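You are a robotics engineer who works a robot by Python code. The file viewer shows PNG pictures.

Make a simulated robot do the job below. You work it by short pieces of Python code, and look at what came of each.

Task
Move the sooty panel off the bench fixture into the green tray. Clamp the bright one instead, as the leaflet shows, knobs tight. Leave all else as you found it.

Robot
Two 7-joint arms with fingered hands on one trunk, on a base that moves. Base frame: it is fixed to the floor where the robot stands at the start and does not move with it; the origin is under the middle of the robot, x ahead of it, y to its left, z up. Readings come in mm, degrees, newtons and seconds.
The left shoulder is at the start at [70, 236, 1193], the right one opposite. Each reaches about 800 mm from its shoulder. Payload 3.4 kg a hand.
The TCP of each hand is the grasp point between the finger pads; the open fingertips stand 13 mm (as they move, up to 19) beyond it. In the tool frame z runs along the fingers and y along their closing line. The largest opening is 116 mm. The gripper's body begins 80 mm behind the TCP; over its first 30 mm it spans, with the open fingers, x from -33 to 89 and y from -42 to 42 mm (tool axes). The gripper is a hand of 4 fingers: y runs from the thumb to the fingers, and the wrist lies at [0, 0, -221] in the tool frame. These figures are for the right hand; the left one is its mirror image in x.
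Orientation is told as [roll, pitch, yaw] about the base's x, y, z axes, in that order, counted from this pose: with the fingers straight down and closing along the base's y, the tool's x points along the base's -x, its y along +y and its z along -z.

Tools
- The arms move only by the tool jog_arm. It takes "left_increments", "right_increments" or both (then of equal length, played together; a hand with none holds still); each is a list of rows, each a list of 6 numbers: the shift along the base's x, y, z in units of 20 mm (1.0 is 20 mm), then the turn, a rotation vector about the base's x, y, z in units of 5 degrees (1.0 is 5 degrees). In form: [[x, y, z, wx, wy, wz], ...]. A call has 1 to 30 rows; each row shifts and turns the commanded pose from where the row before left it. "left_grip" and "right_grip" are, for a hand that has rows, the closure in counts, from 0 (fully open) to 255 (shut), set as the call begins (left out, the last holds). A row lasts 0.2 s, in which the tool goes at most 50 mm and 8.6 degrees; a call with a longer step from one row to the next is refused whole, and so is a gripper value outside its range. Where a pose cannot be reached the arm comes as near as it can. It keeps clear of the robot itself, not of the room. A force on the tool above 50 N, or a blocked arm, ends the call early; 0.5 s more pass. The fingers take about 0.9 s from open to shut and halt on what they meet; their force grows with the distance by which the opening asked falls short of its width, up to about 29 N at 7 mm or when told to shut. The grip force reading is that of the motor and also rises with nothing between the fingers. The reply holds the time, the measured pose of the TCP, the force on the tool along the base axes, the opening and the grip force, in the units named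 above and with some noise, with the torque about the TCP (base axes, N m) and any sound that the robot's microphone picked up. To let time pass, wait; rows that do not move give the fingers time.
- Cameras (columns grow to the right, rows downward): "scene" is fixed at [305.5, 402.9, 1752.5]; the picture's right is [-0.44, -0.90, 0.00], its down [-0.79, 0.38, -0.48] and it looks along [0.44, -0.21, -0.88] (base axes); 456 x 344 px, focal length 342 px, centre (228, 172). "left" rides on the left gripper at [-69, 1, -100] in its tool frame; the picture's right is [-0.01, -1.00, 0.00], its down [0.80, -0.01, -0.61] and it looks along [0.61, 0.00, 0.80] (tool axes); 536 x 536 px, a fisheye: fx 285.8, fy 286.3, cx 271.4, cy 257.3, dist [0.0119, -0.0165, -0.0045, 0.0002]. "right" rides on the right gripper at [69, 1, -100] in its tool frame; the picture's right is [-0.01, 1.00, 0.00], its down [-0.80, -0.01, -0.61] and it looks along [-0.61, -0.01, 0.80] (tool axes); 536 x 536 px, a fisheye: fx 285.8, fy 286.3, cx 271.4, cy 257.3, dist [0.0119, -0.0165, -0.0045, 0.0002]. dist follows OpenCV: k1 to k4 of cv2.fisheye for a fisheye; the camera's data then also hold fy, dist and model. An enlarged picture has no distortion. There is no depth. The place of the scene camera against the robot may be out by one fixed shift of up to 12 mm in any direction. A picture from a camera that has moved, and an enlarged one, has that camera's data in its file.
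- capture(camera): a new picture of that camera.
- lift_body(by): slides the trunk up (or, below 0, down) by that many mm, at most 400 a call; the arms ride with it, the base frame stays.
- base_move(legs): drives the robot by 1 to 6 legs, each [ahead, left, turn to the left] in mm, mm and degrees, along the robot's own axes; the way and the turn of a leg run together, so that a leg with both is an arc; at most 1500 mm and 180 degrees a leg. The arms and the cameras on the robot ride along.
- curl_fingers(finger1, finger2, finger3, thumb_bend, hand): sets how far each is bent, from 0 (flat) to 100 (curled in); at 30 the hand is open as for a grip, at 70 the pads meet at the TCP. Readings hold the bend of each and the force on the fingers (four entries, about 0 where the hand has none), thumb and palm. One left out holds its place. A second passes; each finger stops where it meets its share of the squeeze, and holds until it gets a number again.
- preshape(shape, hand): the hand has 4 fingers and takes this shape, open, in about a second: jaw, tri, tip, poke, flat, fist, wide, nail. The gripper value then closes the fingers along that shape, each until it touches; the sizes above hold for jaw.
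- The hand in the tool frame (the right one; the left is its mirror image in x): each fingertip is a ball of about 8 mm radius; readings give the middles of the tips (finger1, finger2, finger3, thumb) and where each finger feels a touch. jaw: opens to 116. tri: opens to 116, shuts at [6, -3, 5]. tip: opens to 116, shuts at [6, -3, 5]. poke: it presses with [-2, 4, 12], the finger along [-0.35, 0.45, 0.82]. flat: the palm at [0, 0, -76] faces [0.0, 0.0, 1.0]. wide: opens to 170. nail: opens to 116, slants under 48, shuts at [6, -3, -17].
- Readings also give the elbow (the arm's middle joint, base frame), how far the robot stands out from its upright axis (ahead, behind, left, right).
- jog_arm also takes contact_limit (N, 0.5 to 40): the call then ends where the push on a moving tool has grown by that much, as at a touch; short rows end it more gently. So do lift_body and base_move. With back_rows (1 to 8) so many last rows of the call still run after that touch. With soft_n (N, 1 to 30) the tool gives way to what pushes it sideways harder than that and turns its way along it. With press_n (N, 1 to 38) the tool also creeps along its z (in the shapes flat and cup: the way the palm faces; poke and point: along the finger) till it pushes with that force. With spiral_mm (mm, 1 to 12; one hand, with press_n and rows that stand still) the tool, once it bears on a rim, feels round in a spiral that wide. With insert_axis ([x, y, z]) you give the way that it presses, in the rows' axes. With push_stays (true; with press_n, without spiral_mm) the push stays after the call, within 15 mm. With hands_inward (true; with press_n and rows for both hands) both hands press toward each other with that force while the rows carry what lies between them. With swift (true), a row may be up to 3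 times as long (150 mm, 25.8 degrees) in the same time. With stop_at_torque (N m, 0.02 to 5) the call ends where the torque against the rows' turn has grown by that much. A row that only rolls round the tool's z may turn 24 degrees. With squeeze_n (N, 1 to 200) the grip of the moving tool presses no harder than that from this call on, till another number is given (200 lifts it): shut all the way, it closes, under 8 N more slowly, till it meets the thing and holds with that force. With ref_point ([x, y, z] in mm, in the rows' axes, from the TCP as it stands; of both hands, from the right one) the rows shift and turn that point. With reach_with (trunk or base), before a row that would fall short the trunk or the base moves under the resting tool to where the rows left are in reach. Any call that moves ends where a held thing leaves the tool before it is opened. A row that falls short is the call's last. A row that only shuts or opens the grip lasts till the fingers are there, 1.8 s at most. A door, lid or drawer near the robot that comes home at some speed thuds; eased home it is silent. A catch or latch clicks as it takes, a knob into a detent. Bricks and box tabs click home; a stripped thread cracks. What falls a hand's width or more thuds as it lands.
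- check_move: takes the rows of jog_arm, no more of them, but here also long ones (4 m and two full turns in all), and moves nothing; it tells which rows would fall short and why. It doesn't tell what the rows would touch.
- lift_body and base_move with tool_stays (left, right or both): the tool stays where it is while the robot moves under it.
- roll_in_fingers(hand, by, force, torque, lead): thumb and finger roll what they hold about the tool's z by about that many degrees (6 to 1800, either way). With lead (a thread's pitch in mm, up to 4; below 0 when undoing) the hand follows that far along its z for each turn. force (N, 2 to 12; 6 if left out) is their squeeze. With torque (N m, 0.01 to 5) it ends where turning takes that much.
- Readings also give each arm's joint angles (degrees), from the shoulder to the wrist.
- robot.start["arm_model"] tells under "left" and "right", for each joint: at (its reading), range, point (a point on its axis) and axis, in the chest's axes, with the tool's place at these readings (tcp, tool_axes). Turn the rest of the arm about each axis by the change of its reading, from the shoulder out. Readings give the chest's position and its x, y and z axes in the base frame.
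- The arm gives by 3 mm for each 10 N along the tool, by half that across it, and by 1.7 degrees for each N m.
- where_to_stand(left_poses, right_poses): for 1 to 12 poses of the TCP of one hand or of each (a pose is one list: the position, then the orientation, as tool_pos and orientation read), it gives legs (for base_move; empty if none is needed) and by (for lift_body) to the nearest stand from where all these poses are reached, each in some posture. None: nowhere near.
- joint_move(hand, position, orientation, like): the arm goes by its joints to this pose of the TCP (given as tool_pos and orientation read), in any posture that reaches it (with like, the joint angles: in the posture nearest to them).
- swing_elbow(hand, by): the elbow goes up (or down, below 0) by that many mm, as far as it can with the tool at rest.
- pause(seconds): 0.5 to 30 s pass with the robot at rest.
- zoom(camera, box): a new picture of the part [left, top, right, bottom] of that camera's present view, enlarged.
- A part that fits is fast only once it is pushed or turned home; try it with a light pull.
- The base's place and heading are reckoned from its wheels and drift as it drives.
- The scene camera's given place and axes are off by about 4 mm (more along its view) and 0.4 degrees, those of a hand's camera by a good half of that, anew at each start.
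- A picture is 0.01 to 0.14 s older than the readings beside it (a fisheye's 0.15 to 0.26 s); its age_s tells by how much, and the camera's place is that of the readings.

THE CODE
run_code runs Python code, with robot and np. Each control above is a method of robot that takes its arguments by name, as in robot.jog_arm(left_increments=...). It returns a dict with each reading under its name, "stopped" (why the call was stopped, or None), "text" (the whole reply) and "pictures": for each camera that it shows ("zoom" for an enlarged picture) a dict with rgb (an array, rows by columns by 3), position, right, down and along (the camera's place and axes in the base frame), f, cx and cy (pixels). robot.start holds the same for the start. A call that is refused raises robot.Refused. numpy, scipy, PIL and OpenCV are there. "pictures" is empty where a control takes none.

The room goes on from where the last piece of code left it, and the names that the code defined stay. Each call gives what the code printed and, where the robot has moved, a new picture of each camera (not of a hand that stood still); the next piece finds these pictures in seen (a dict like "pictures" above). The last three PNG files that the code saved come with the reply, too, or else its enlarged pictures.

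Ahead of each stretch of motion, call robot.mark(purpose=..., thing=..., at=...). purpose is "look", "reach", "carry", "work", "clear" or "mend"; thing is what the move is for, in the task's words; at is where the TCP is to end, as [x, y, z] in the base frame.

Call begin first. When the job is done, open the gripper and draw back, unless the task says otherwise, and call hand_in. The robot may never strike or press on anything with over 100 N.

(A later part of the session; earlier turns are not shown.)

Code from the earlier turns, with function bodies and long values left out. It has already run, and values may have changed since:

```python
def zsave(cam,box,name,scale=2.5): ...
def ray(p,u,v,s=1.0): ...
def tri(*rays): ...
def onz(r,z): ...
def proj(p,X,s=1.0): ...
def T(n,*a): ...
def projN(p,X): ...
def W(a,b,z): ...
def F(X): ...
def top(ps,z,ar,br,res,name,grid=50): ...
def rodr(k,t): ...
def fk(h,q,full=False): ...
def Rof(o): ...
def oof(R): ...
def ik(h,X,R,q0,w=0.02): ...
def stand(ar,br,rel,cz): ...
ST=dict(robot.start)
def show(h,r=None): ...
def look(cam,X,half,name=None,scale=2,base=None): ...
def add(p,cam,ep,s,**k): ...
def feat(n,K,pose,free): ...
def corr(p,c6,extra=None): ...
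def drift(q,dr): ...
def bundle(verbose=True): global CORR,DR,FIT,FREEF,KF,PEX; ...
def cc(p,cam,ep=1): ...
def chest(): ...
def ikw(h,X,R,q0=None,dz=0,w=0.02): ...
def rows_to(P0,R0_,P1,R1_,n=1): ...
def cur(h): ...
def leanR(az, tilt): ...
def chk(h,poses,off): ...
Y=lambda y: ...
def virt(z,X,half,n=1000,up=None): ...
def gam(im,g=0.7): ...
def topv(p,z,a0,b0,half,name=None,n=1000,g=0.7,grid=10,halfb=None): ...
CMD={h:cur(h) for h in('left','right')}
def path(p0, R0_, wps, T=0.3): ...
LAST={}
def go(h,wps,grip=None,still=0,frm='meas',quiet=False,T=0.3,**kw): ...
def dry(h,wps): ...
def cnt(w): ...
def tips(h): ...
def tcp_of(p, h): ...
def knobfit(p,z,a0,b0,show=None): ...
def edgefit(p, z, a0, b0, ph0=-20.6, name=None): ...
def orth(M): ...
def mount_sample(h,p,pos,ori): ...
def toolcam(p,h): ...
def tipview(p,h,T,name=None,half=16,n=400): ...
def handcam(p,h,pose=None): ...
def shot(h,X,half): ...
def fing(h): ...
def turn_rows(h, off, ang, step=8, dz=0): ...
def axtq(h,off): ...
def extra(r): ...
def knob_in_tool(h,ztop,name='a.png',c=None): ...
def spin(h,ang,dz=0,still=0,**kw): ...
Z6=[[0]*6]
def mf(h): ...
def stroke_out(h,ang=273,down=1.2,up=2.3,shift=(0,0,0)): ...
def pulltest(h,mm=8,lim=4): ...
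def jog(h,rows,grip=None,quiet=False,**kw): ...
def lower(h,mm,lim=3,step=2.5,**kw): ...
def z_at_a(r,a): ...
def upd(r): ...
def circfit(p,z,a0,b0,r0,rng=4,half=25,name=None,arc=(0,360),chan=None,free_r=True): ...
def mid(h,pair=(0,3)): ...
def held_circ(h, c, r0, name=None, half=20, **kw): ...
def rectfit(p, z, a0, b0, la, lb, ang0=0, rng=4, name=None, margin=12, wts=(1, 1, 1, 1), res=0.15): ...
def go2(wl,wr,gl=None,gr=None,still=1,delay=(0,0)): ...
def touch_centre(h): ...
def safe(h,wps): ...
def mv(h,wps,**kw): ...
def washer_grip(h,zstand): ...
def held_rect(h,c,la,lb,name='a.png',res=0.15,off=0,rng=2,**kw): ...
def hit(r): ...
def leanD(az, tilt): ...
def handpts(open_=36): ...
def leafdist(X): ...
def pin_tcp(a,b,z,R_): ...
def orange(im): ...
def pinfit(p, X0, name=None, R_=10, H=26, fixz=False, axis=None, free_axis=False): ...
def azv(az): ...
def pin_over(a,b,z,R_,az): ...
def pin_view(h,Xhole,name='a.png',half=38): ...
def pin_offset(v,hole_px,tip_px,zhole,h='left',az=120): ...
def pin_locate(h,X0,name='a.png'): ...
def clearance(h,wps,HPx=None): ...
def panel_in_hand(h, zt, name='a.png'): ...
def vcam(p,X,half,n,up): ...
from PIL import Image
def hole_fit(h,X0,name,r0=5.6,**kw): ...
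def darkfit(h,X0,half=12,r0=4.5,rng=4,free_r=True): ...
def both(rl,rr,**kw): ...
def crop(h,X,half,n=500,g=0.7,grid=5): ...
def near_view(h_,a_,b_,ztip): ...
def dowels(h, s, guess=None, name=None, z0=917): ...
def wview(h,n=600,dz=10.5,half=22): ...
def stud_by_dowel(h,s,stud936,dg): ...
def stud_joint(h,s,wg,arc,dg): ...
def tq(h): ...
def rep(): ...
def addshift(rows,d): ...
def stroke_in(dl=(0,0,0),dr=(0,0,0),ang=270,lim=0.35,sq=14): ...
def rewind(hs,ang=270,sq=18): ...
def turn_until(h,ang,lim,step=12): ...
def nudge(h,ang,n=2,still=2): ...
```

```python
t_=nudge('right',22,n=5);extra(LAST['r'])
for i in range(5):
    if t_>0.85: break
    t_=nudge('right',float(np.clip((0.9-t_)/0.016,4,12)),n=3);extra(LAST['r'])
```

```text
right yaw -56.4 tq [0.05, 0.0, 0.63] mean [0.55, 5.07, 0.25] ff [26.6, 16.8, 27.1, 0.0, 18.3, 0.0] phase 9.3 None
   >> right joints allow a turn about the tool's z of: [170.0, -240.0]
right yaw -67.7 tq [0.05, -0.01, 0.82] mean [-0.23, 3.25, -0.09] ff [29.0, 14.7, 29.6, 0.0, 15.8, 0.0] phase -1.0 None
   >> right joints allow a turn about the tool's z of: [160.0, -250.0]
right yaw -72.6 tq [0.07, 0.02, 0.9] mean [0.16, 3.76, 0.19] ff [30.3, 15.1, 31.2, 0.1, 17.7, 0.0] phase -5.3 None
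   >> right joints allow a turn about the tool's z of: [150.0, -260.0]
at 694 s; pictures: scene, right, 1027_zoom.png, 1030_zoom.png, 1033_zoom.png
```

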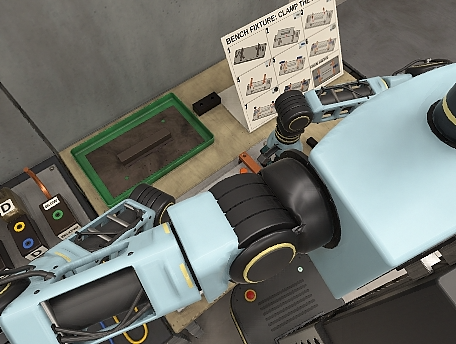

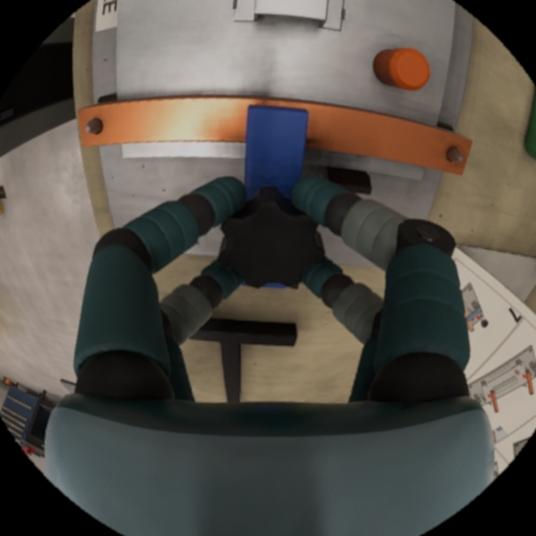

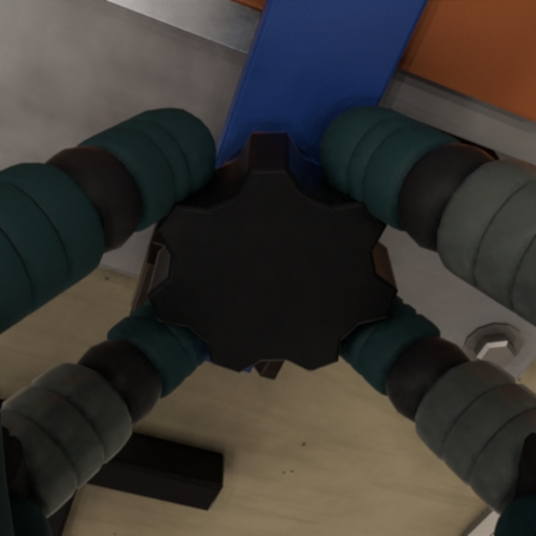

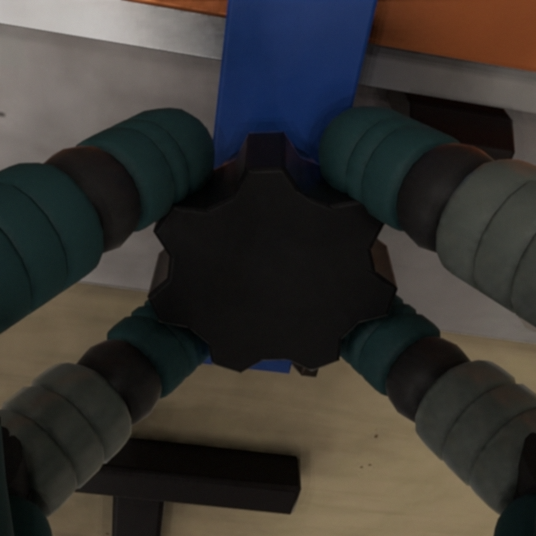

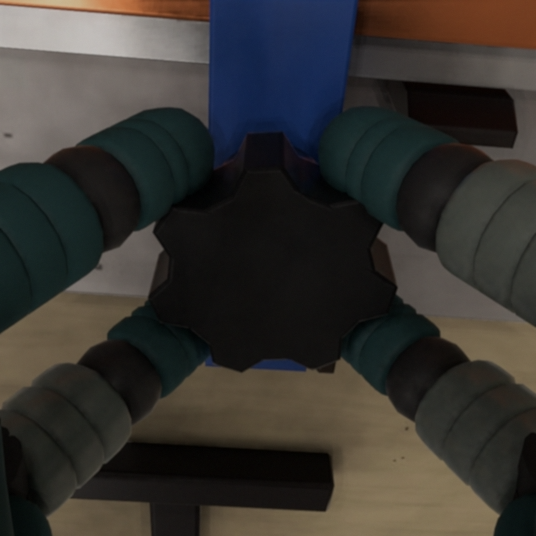

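```python
robot.mark(purpose='clear',thing='knobs',at=[float(x) for x in W(20,-270,1070)])
jog('right',Z6*2,grip=cnt(50),quiet=True)
kR=knob_in_tool('right',CMD['right'][0][2]+5,name=None)
pl=F(CMD['left'][0]);pr=F(CMD['right'][0])
wl=[(W(pl[0],pl[1],985),None,80),(W(45,250,1070),None,140)]
wr=[(W(pr[0],pr[1],985),None,80),(W(20,-290,1070),None,140)]
safe('left',wl);safe('right',wr);print(clearance('right',wr))
r=go2(wl,wr,gl=0,gr=0,still=2)
```

```text
knob F [   6.1 -178.3  952.4] tool [-0.1  1.3 -5.3] phase -4.098 score 4.36
(np.float64(156.0), array([   4.8, -178.3,  952.8]), array([-19.,  26.,   5.,   8.]))
left t 698.2 F [  45.4  249.5 1071. ] ori [0.8, -0.5, 148.7] force [-0.5, 0.3, 0.8] tq [-0.04, 0.0, -0.01] w 115.6 gf 0.0 stop None
right t 698.2 F [  20.  -287.6 1067.2] ori [-0.3, -0.1, -73.8] force [0.0, 0.6, -0.5] tq [-0.03, 0.0, 0.02] w 116.0 gf 0.1 stop None
   >> left joints allow a turn about the tool's z of: [70.0, -290.0] | right joints allow a turn about the tool's z of: [120.0, -230.0]
at 698 s; pictures: scene, right, left, 1037_zoom.png
```

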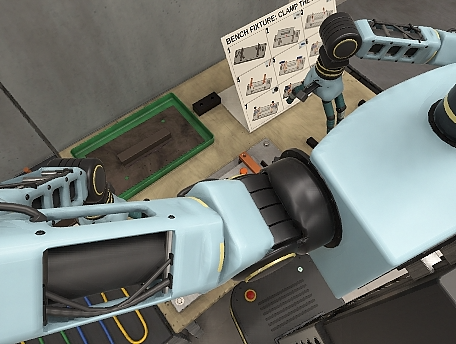

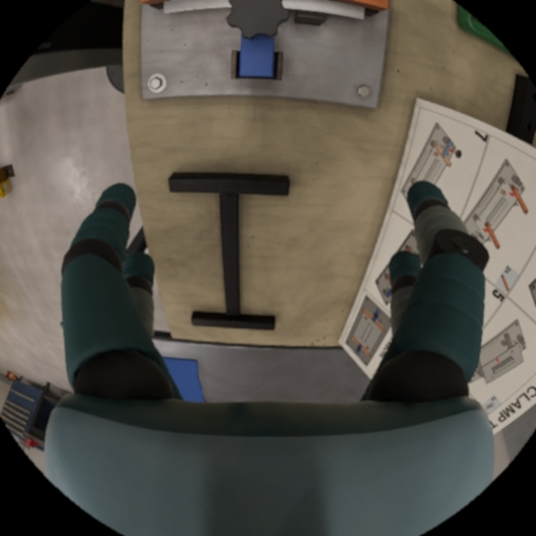

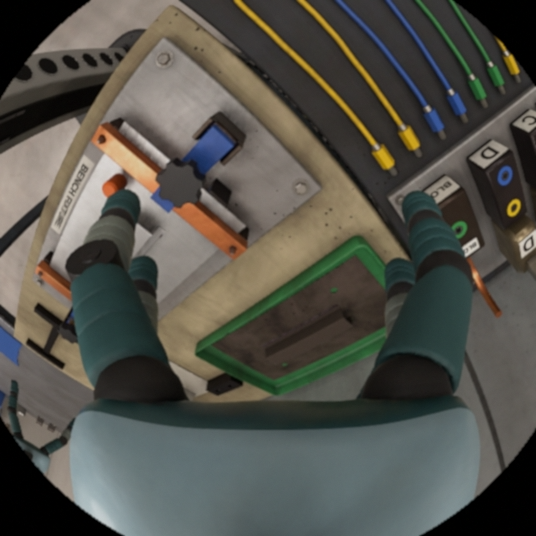

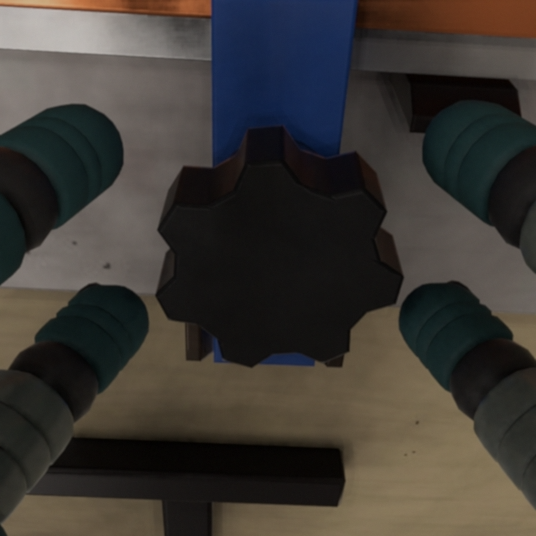

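```python
s0=robot.start['pictures']['scene']['rgb'];s1=robot.capture(camera='scene')['pictures']['scene']['rgb']
Image.fromarray(np.hstack([s0,s1])).resize((1824,688),Image.LANCZOS).save('a.png')
z1=robot.zoom(camera='left',box=[20,90,280,350])['pictures']['zoom']['rgb']
z2=robot.zoom(camera='left',box=[180,200,420,440])['pictures']['zoom']['rgb']
Image.fromarray(np.hstack([gam(z1),gam(z2)])).resize((1608,804),Image.LANCZOS).save('b.png')
zsave('scene',[215,0,350,135],'c.png',scale=3)
```

```text
at 698 s; pictures: a.png, b.png, c.png
```

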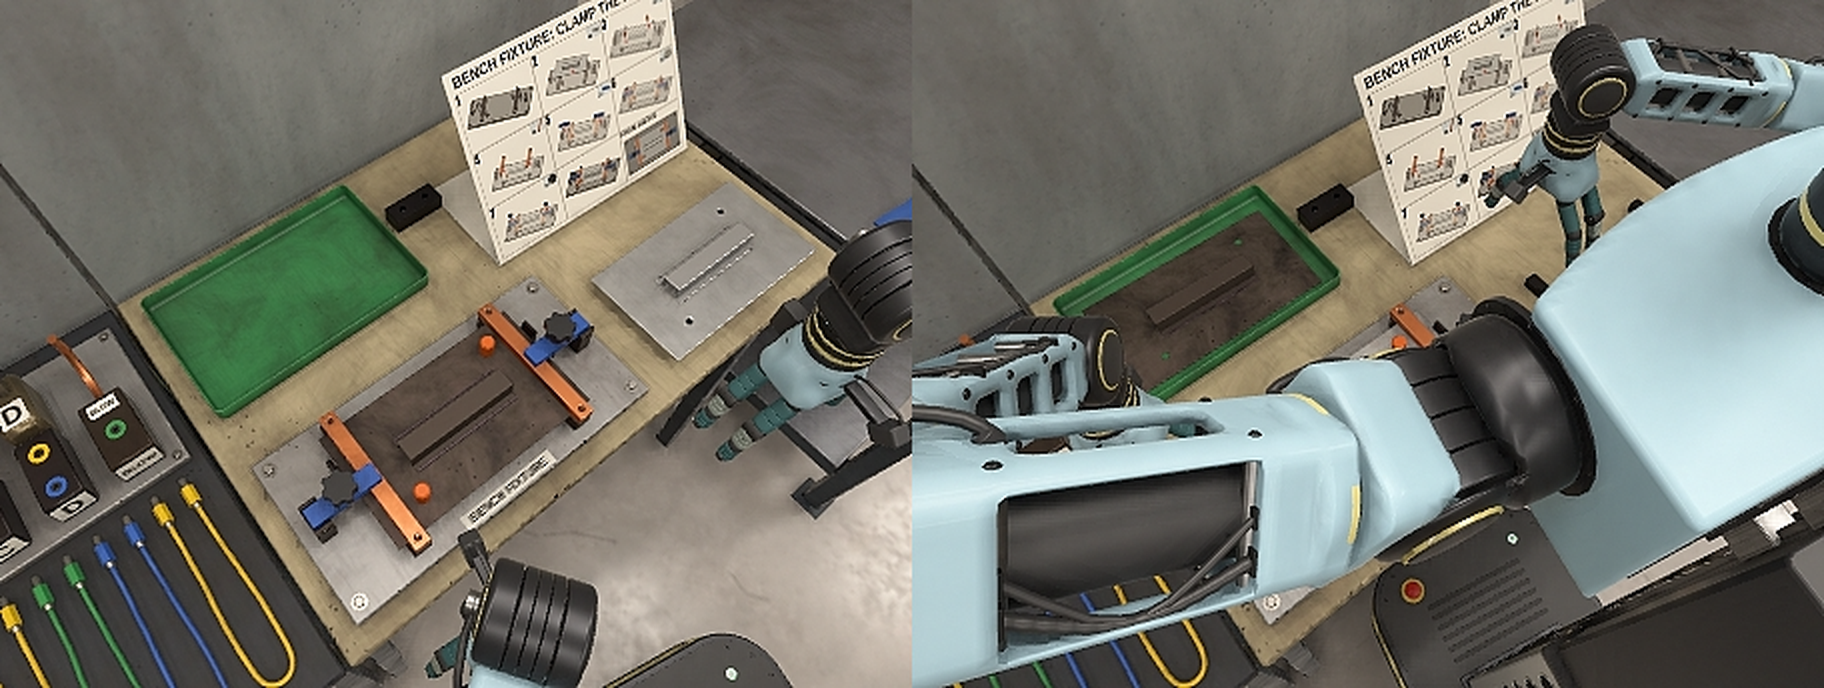

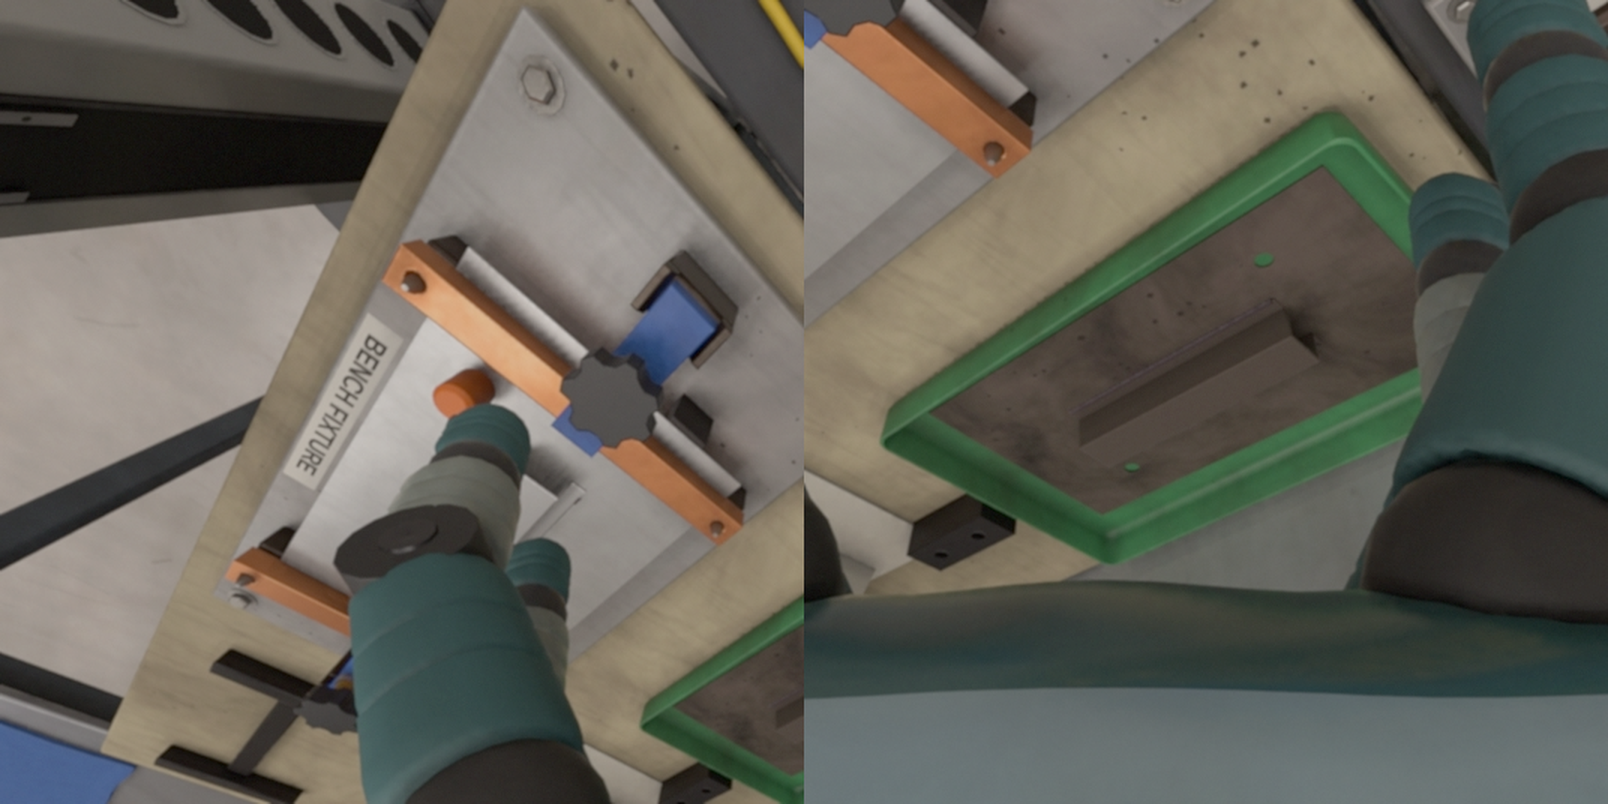

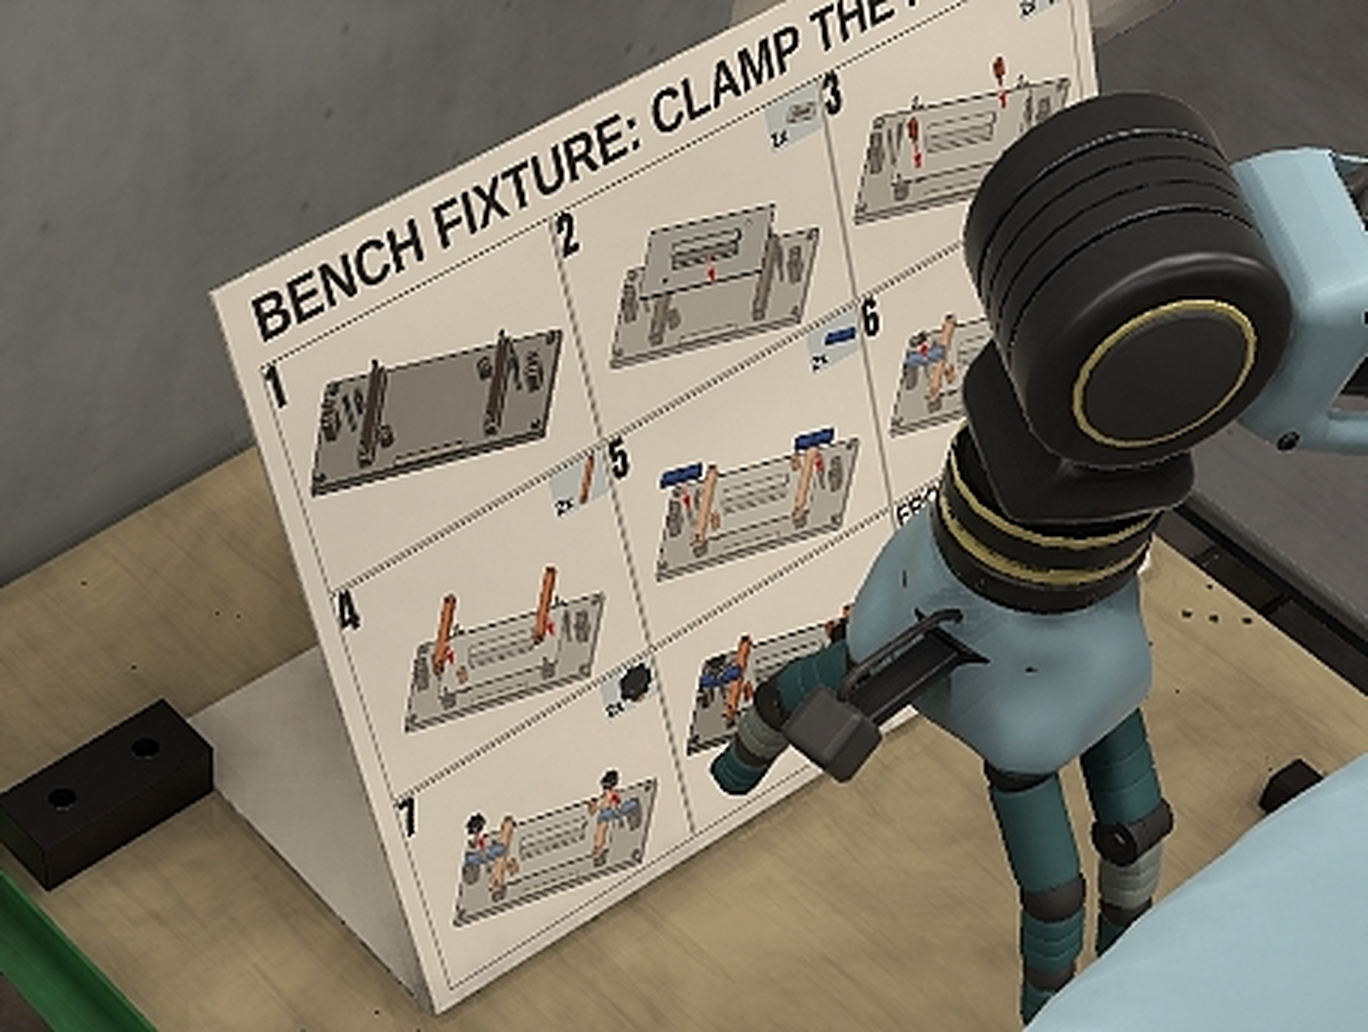

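Request:
hand_in()

```text
Handed in.
```

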